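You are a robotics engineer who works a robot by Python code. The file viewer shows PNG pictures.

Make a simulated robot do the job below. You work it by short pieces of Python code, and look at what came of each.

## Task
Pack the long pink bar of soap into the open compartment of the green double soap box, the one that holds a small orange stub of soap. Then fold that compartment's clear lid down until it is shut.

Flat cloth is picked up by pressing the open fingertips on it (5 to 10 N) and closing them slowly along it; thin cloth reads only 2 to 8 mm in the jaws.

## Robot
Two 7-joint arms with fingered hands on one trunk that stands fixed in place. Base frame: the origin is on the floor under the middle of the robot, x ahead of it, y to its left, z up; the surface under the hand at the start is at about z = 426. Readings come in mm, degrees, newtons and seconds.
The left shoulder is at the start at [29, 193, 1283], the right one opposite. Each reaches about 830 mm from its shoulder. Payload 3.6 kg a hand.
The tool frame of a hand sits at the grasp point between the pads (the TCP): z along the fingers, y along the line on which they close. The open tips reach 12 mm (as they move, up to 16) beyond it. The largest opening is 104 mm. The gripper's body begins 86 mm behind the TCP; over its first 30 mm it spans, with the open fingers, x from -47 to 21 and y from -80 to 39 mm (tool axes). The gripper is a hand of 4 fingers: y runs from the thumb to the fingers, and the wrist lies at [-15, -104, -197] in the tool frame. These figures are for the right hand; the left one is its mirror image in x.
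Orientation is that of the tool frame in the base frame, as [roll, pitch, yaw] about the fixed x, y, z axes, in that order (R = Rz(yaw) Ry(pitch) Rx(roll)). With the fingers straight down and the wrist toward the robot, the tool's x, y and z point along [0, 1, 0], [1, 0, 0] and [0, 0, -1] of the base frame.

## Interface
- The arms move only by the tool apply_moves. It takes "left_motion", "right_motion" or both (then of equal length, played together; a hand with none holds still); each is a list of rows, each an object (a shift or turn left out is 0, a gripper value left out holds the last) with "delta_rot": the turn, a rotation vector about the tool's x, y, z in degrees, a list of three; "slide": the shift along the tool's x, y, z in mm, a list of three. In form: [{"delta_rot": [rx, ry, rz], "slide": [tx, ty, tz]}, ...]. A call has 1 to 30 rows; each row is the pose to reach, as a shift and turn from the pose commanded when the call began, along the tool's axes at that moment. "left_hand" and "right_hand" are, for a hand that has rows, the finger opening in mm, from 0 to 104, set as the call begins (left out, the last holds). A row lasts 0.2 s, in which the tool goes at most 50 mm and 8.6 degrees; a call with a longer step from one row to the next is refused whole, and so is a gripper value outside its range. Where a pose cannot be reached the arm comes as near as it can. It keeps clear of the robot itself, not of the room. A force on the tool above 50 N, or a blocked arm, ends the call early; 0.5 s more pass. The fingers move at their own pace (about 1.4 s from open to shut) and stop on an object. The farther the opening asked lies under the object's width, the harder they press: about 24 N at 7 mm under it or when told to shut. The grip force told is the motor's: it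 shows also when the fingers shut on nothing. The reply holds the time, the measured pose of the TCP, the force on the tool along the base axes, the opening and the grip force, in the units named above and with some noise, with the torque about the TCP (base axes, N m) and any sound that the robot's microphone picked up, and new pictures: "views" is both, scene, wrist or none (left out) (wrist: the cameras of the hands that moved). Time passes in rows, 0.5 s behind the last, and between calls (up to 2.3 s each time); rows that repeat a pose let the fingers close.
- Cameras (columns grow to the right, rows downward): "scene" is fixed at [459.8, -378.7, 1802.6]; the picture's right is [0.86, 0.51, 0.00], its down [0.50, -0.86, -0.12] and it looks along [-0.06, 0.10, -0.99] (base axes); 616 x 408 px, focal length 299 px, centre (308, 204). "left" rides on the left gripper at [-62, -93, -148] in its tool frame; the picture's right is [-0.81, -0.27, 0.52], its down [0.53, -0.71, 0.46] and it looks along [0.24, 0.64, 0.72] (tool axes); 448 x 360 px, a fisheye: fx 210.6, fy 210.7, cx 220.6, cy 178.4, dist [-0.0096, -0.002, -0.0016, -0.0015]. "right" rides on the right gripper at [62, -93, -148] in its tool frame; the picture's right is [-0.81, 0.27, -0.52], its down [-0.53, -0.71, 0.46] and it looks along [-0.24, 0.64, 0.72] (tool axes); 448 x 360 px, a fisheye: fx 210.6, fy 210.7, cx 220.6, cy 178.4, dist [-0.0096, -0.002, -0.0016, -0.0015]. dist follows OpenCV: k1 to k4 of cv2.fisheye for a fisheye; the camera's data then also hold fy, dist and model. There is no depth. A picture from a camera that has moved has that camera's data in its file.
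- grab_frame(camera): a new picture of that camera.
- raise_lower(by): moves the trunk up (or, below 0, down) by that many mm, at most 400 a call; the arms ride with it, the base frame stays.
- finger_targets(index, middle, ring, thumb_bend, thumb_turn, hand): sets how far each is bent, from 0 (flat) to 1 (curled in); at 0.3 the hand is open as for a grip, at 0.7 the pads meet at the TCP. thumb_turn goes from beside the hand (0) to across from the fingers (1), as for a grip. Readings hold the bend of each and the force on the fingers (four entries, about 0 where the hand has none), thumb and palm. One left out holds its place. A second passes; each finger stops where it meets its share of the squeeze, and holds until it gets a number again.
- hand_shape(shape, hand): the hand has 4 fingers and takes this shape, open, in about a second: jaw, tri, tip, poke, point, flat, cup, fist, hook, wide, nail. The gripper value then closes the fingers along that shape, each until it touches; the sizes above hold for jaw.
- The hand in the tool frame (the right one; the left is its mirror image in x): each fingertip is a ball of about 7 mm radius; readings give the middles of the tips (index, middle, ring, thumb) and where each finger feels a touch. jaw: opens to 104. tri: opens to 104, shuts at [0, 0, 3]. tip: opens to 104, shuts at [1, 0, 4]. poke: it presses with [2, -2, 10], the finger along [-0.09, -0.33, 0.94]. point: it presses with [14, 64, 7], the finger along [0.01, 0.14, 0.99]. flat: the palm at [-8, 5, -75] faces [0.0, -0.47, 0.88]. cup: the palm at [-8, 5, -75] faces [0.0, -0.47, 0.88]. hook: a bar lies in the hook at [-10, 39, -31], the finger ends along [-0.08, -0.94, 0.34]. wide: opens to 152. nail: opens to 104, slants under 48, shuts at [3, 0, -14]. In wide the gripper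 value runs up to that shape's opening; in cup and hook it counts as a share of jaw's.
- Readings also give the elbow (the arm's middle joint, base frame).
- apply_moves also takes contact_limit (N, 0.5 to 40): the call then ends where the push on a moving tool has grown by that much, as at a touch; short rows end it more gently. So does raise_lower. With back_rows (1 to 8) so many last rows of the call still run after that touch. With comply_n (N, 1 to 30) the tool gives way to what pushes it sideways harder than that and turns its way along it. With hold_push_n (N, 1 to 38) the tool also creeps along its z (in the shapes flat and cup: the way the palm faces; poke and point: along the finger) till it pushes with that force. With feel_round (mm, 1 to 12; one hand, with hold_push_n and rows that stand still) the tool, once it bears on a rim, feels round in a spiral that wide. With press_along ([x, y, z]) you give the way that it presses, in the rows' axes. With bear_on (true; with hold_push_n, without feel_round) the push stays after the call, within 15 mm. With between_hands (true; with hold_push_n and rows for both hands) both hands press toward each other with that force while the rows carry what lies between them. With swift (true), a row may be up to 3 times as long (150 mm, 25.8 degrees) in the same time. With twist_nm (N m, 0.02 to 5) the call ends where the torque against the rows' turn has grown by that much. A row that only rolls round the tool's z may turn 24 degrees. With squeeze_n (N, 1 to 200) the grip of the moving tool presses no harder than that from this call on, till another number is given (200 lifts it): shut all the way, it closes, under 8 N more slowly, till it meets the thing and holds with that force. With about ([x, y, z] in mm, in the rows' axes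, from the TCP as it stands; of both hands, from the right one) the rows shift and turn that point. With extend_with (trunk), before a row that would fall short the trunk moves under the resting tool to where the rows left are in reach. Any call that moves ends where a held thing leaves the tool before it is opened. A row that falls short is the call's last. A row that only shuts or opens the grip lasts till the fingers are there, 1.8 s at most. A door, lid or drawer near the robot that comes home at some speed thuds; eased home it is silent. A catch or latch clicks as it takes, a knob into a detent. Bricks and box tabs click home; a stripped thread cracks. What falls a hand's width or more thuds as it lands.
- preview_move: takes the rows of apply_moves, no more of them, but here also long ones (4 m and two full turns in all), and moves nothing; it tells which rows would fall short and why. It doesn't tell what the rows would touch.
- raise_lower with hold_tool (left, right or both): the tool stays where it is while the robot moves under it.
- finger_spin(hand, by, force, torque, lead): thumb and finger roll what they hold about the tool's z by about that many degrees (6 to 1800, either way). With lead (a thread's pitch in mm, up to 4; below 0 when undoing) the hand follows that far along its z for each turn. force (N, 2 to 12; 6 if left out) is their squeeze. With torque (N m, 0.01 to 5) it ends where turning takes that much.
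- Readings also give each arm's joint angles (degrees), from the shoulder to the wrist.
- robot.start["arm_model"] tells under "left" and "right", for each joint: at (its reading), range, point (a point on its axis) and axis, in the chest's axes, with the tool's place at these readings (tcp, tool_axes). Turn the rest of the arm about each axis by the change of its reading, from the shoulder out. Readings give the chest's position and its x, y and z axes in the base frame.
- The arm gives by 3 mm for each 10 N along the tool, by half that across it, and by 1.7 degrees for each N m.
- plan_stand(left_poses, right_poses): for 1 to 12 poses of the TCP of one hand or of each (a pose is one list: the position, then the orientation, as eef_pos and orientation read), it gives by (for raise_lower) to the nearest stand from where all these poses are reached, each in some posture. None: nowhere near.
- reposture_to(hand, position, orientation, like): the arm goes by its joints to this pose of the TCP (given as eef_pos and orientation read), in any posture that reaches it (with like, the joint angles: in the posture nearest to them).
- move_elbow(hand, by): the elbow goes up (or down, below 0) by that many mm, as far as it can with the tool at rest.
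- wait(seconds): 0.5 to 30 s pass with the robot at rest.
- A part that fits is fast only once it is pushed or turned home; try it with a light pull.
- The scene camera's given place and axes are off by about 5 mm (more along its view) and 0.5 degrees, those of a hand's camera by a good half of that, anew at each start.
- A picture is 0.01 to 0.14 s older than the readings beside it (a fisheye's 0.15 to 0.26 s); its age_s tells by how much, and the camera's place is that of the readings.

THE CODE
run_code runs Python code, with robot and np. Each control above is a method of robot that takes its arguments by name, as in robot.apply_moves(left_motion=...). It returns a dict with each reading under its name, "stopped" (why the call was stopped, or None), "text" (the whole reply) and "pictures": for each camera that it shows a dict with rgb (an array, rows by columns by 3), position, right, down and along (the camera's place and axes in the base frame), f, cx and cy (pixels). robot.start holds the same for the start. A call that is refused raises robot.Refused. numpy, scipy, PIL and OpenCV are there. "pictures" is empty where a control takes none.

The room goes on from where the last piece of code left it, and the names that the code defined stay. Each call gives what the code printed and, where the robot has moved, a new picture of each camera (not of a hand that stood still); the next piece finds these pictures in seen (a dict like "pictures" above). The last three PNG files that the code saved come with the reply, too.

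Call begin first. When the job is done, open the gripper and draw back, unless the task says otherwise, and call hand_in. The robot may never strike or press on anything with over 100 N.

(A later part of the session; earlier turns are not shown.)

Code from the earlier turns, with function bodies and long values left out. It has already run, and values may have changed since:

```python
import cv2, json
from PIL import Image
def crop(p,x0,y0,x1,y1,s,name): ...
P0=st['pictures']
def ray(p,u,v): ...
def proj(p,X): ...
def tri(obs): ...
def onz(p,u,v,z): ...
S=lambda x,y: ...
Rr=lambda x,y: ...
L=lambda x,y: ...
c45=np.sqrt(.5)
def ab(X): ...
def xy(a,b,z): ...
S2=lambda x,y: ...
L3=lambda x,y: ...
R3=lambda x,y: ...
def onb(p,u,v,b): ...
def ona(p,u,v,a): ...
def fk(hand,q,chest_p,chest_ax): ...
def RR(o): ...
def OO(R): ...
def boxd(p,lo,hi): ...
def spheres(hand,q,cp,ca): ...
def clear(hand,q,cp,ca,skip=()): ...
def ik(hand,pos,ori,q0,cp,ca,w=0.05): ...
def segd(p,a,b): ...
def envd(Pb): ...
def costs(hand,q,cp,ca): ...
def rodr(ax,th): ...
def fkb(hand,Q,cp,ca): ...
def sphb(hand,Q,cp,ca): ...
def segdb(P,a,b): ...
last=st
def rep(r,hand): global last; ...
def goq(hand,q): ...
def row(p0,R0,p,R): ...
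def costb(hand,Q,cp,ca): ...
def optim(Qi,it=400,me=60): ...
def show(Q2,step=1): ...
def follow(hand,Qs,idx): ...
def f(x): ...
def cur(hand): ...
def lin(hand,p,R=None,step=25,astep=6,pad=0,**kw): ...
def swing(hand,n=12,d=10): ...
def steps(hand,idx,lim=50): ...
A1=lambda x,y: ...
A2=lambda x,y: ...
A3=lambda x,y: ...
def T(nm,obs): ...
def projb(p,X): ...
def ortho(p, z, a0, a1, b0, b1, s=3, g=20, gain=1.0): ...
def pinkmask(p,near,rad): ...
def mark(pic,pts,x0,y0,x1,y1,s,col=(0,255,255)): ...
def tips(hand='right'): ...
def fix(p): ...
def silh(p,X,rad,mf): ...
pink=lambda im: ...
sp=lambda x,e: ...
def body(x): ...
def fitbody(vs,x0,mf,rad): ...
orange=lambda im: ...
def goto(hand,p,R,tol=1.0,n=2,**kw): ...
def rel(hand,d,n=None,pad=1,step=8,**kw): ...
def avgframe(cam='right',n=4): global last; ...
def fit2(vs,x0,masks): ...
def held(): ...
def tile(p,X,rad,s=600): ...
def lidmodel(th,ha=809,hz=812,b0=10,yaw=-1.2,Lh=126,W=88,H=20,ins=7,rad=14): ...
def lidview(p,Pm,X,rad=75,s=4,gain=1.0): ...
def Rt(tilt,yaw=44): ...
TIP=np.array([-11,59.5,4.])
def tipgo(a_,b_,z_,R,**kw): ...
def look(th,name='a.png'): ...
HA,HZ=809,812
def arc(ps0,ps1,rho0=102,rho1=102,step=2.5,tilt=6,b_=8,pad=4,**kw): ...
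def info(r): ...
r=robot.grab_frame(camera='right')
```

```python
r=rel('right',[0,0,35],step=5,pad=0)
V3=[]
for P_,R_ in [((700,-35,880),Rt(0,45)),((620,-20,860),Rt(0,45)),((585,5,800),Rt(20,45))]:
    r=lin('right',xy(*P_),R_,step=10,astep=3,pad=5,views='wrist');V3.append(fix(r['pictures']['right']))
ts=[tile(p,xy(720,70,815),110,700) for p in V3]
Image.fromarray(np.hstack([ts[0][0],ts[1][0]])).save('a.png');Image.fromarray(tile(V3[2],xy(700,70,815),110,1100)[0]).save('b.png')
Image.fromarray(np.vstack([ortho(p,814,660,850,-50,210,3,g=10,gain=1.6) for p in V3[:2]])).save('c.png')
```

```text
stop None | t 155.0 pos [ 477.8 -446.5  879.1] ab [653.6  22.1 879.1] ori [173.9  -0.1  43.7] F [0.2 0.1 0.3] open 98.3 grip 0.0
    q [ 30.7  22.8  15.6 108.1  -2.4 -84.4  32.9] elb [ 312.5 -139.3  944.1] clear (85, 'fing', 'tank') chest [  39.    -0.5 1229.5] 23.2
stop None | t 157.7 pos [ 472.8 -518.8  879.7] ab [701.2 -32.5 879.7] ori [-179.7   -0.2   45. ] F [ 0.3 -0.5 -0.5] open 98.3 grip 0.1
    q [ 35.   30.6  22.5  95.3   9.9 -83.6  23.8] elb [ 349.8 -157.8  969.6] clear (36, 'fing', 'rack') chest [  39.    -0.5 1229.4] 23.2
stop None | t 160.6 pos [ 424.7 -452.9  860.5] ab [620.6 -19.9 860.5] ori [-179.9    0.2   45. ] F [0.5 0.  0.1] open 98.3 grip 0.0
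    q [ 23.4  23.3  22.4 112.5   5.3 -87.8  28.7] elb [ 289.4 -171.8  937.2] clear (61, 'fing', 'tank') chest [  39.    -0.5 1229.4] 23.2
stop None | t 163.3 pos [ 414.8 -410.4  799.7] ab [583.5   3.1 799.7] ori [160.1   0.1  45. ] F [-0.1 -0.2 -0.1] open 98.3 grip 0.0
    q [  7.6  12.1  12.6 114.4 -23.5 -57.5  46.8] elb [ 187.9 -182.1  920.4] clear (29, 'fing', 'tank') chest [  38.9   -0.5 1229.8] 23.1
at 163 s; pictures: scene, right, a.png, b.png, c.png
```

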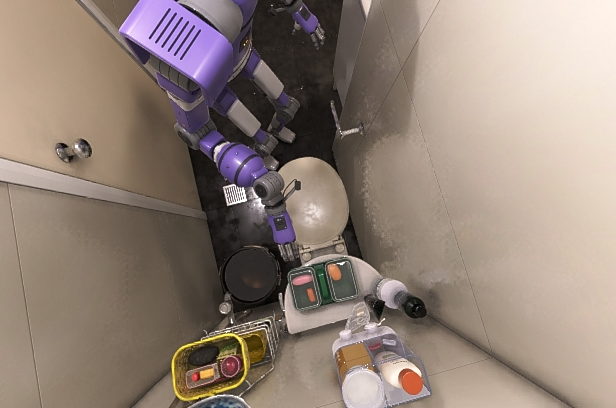

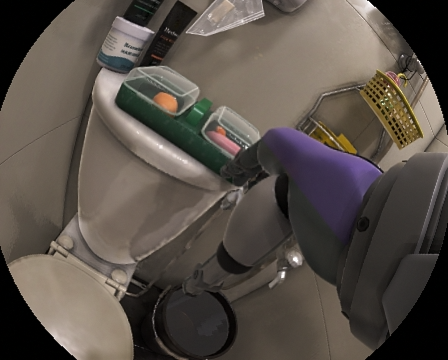

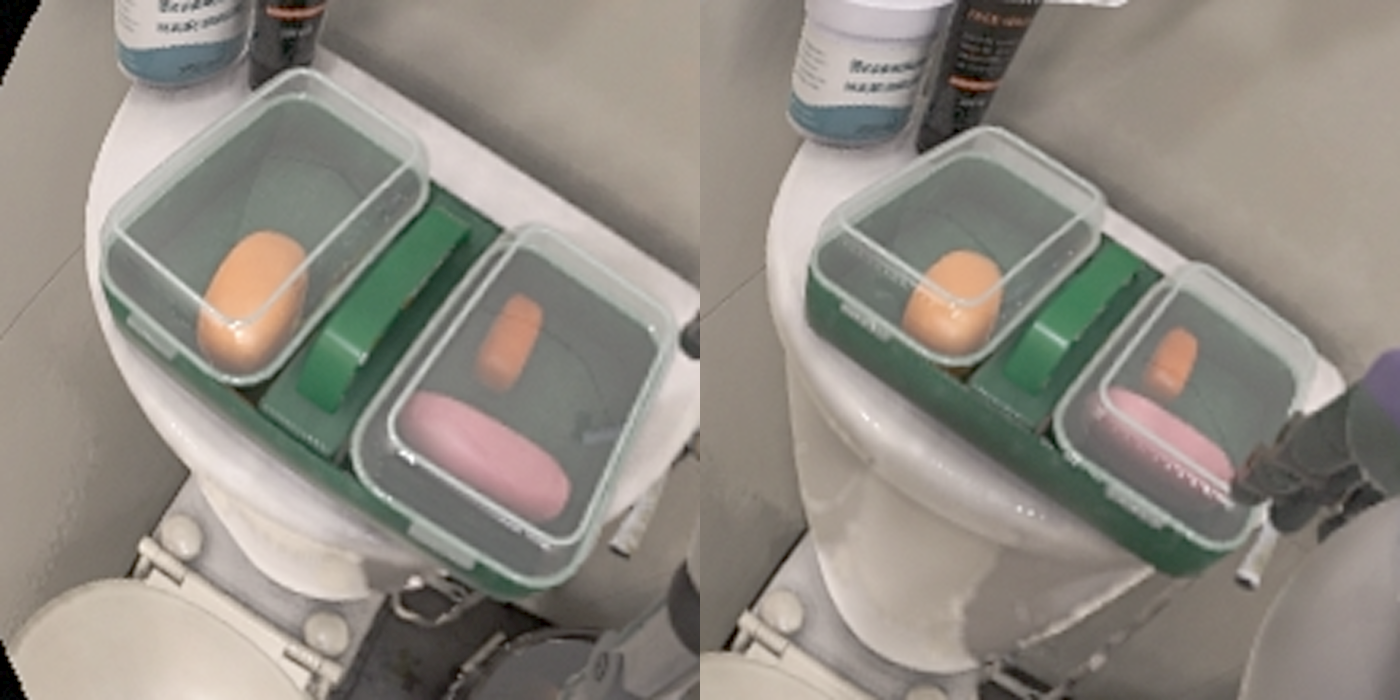

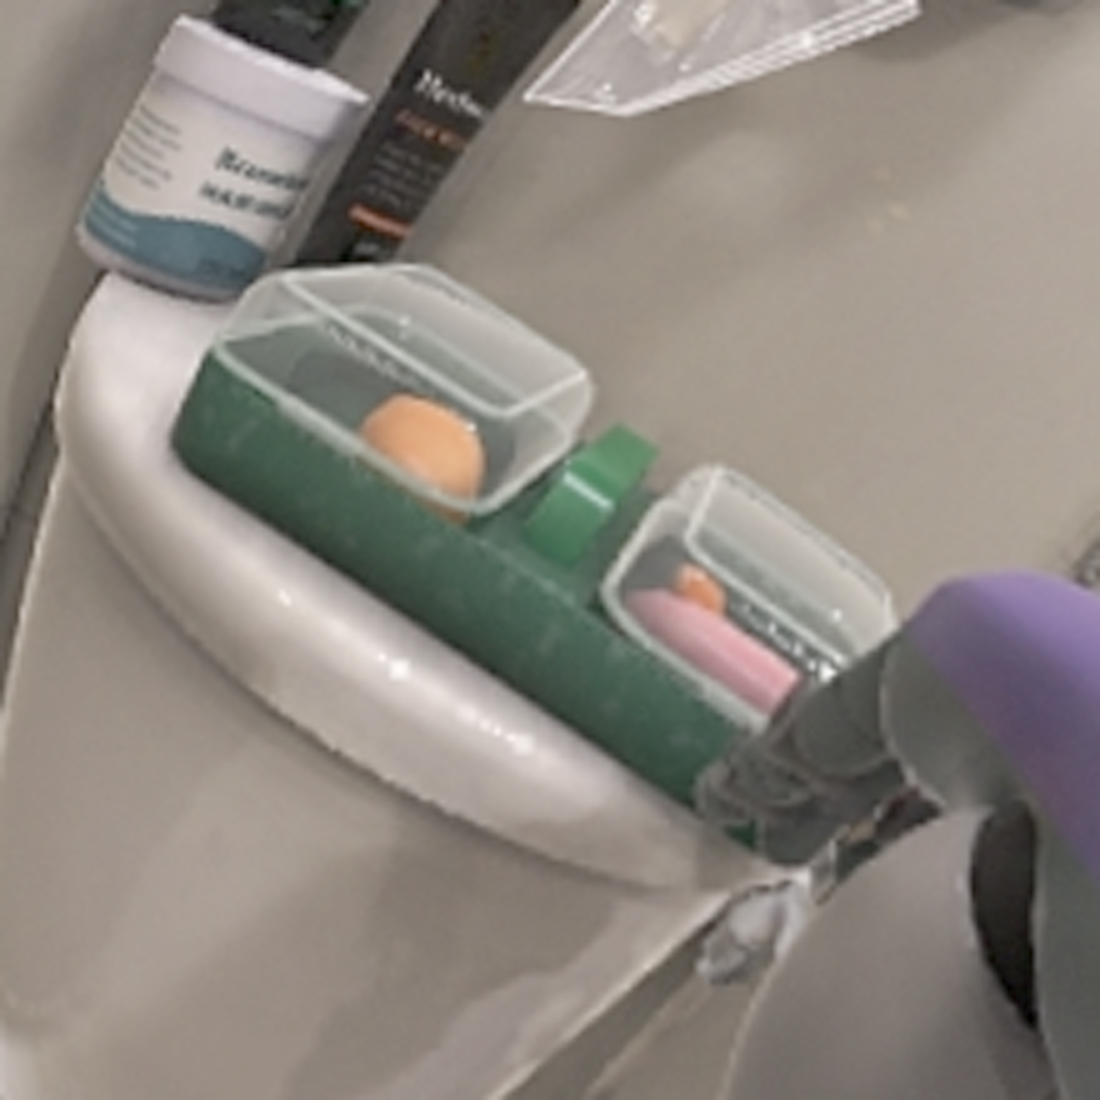

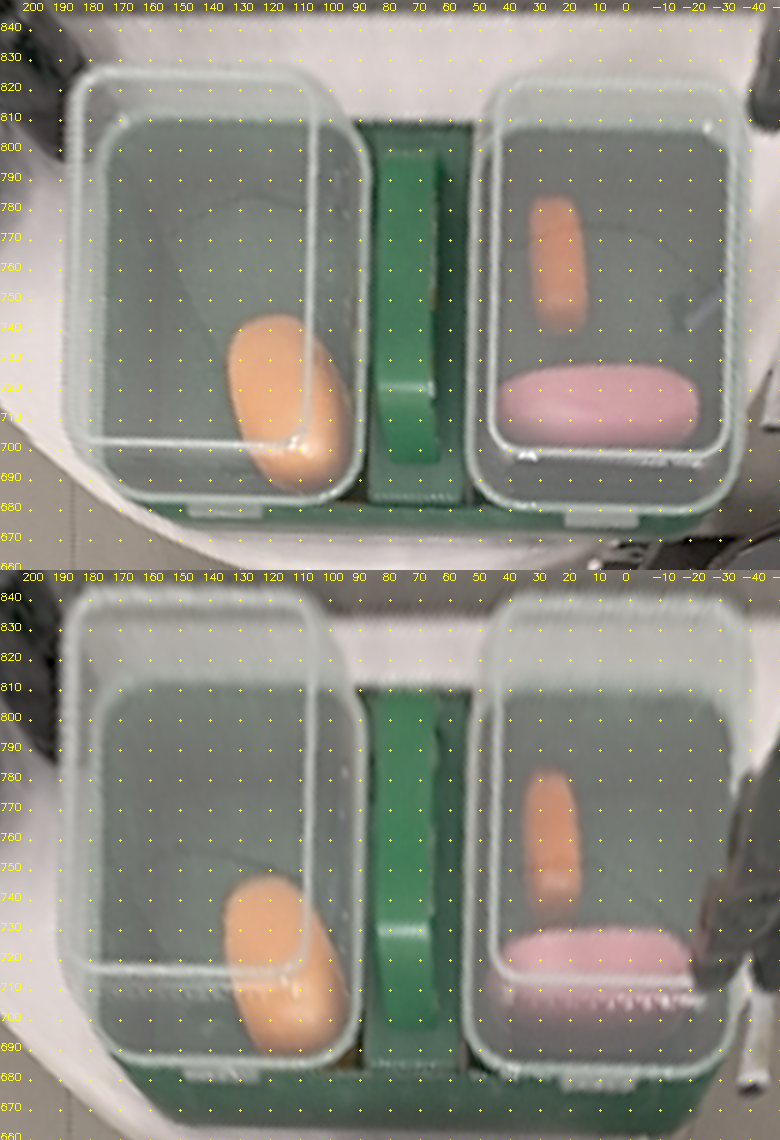

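```python
r=lin('right',xy(575,-55,800),Rt(20,45),step=10,astep=3,pad=5,views='wrist');pF=fix(r['pictures']['right'])
def elev(p,s=5):
    Zz,B=np.meshgrid(np.arange(850,775,-1/s),np.arange(195,-50,-1/s),indexing='ij');A=680+B*0.022
    X=np.stack([(A+B)*c45,(B-A)*c45,Zz],-1);u,v=projb(p,X)
    im=cv2.remap(np.ascontiguousarray(p['rgb']),u.astype(np.float32),v.astype(np.float32),cv2.INTER_CUBIC)
    return im
E=[elev(p) for p in (V3[2],pF)]
for im in E:
    g=im.astype(float).mean(2)
    for nm,bs in [('left lid',(110,120)),('left lid',(152,160)),('right lid',(26,36)),('right lid',(-14,-6))]:
        pr=g[:,int((195-bs[1])*5):int((195-bs[0])*5)].mean(1);zs=np.arange(850,775,-.2);m=(zs<822)&(zs>806);print(nm,bs,round(zs[m][np.argmax(pr[m])],1))
Image.fromarray((255*(np.vstack(E)/255.)**(1/1.5)).astype(np.uint8)).save('a.png')
```

```text
stop None | t 165.6 pos [ 370.2 -445.8  800.3] ab [577.  -53.5 800.3] ori [160.1   0.1  45. ] F [ 0.4 -0.5  0.4] open 98.3 grip 0.0
    q [ -1.3  15.1  19.  118.  -16.9 -53.3  46.6] elb [ 169.4 -231.2  939.6] clear (35, 'fing', 'tank') chest [  38.9   -0.5 1229.8] 23.1
left lid (110, 120) 822.0
left lid (152, 160) 817.6
right lid (26, 36) 818.0
right lid (-14, -6) 807.2
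left lid (110, 120) 819.6
left lid (152, 160) 819.4
right lid (26, 36) 819.4
right lid (-14, -6) 819.4
at 166 s; pictures: scene, right, a.png
```

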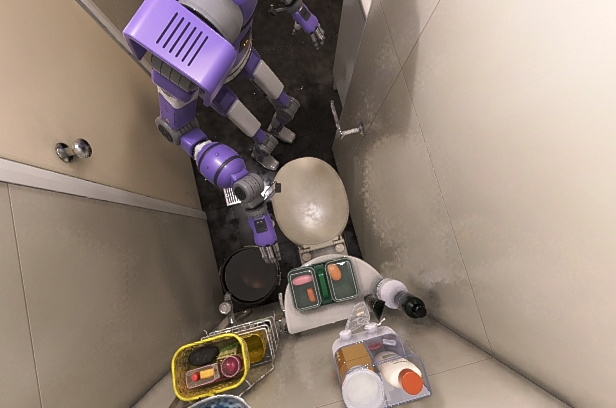

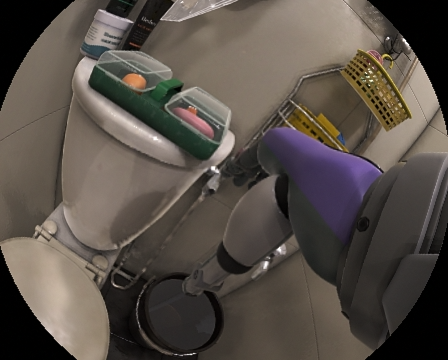

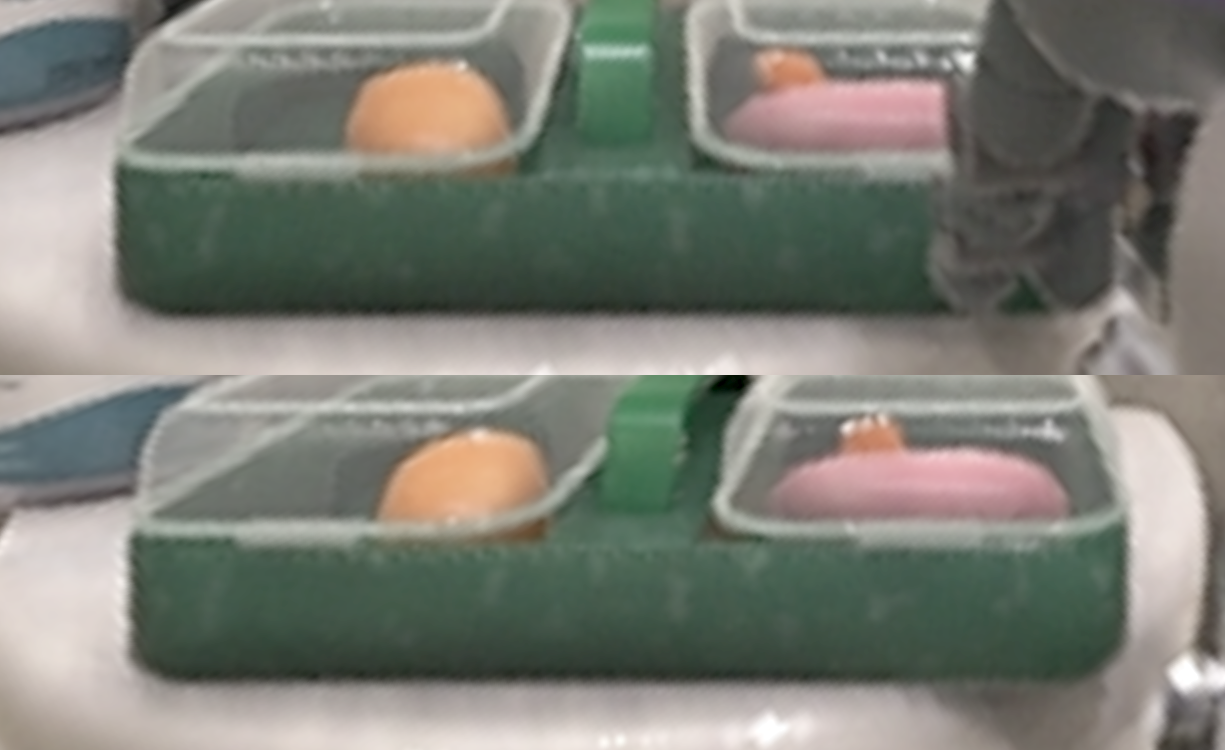

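```python
r=lin('right',xy(500,-10,900),Rt(5,45),step=12,astep=3,pad=5,views='both')
a=P0['scene']['rgb'][225:408,160:440];b=r['pictures']['scene']['rgb'][225:408,160:440]
Image.fromarray(np.vstack([cv2.resize(x,None,fx=3.5,fy=3.5,interpolation=cv2.INTER_CUBIC) for x in (a,b)])).save('a.png')
```

```text
stop None | t 169.1 pos [ 346.8 -360.8  898.6] ab [500.3  -9.9 898.6] ori [174.5  -0.4  45.1] F [ 1.3 -0.6  0.5] open 98.3 grip 0.1
    q [  7.2  18.1  16.2 141.9  -4.2 -96.   38.4] elb [ 213.5 -209.2  930.8] clear (145, 'fing', 'tank') chest [  38.9   -0.5 1229.9] 23.1
at 169 s; pictures: scene, right, a.png
```

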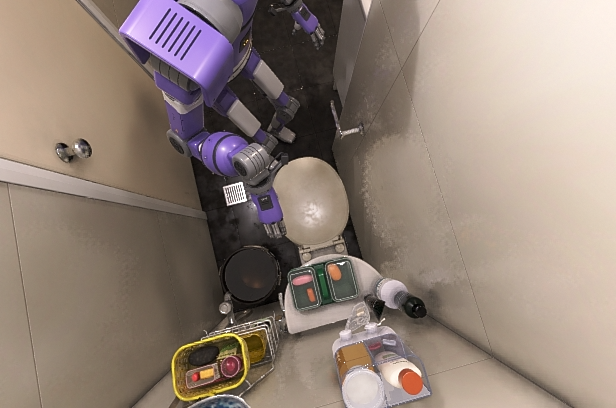

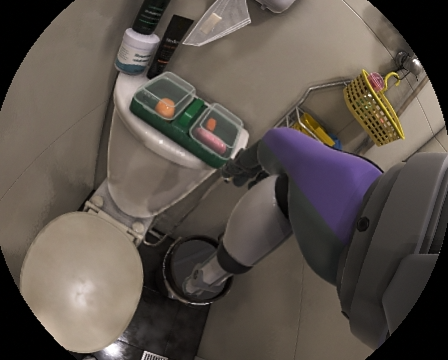

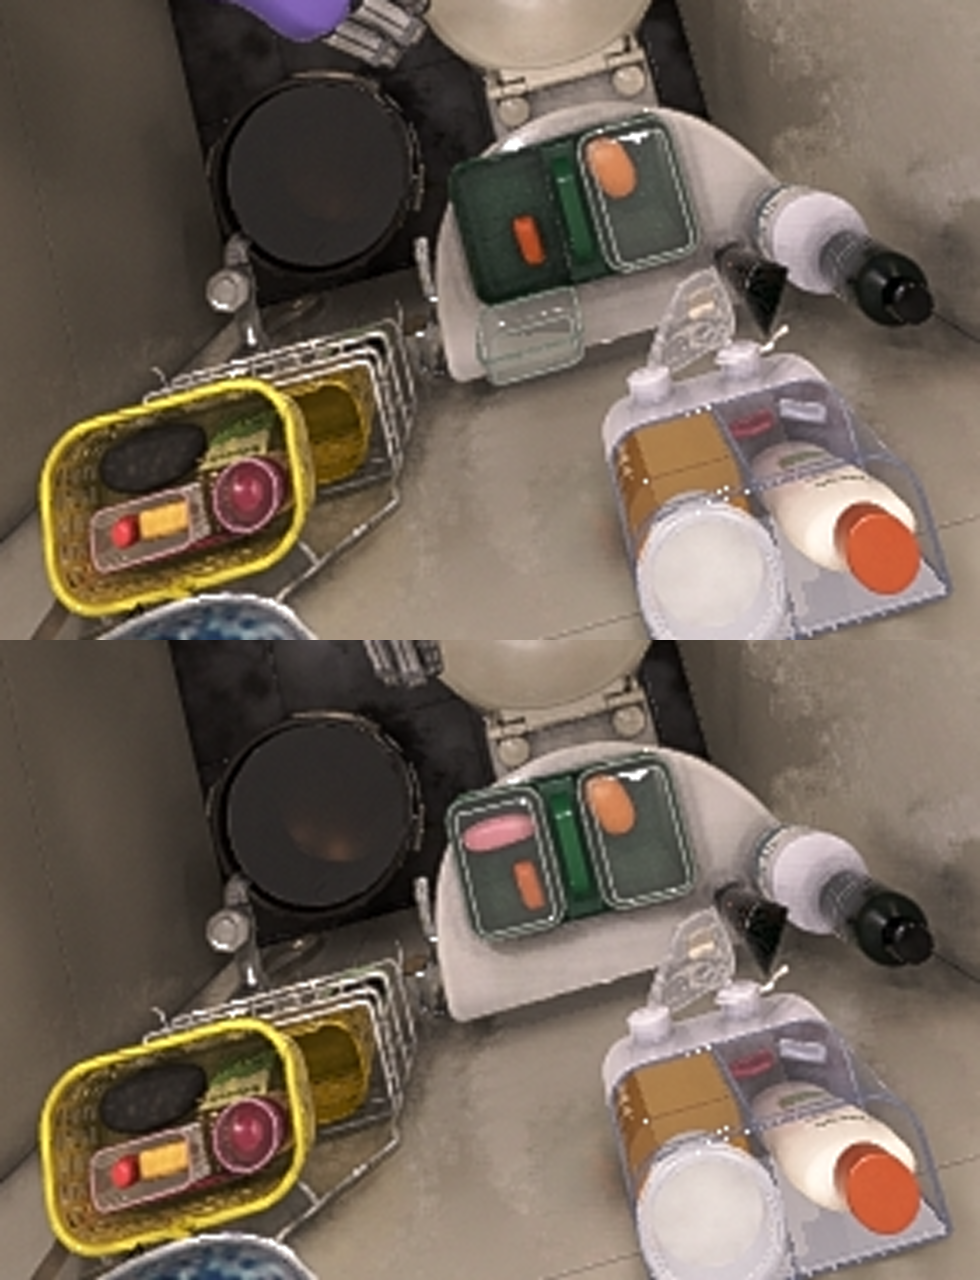

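Request:
hand_in()

```text
Handed in.
```

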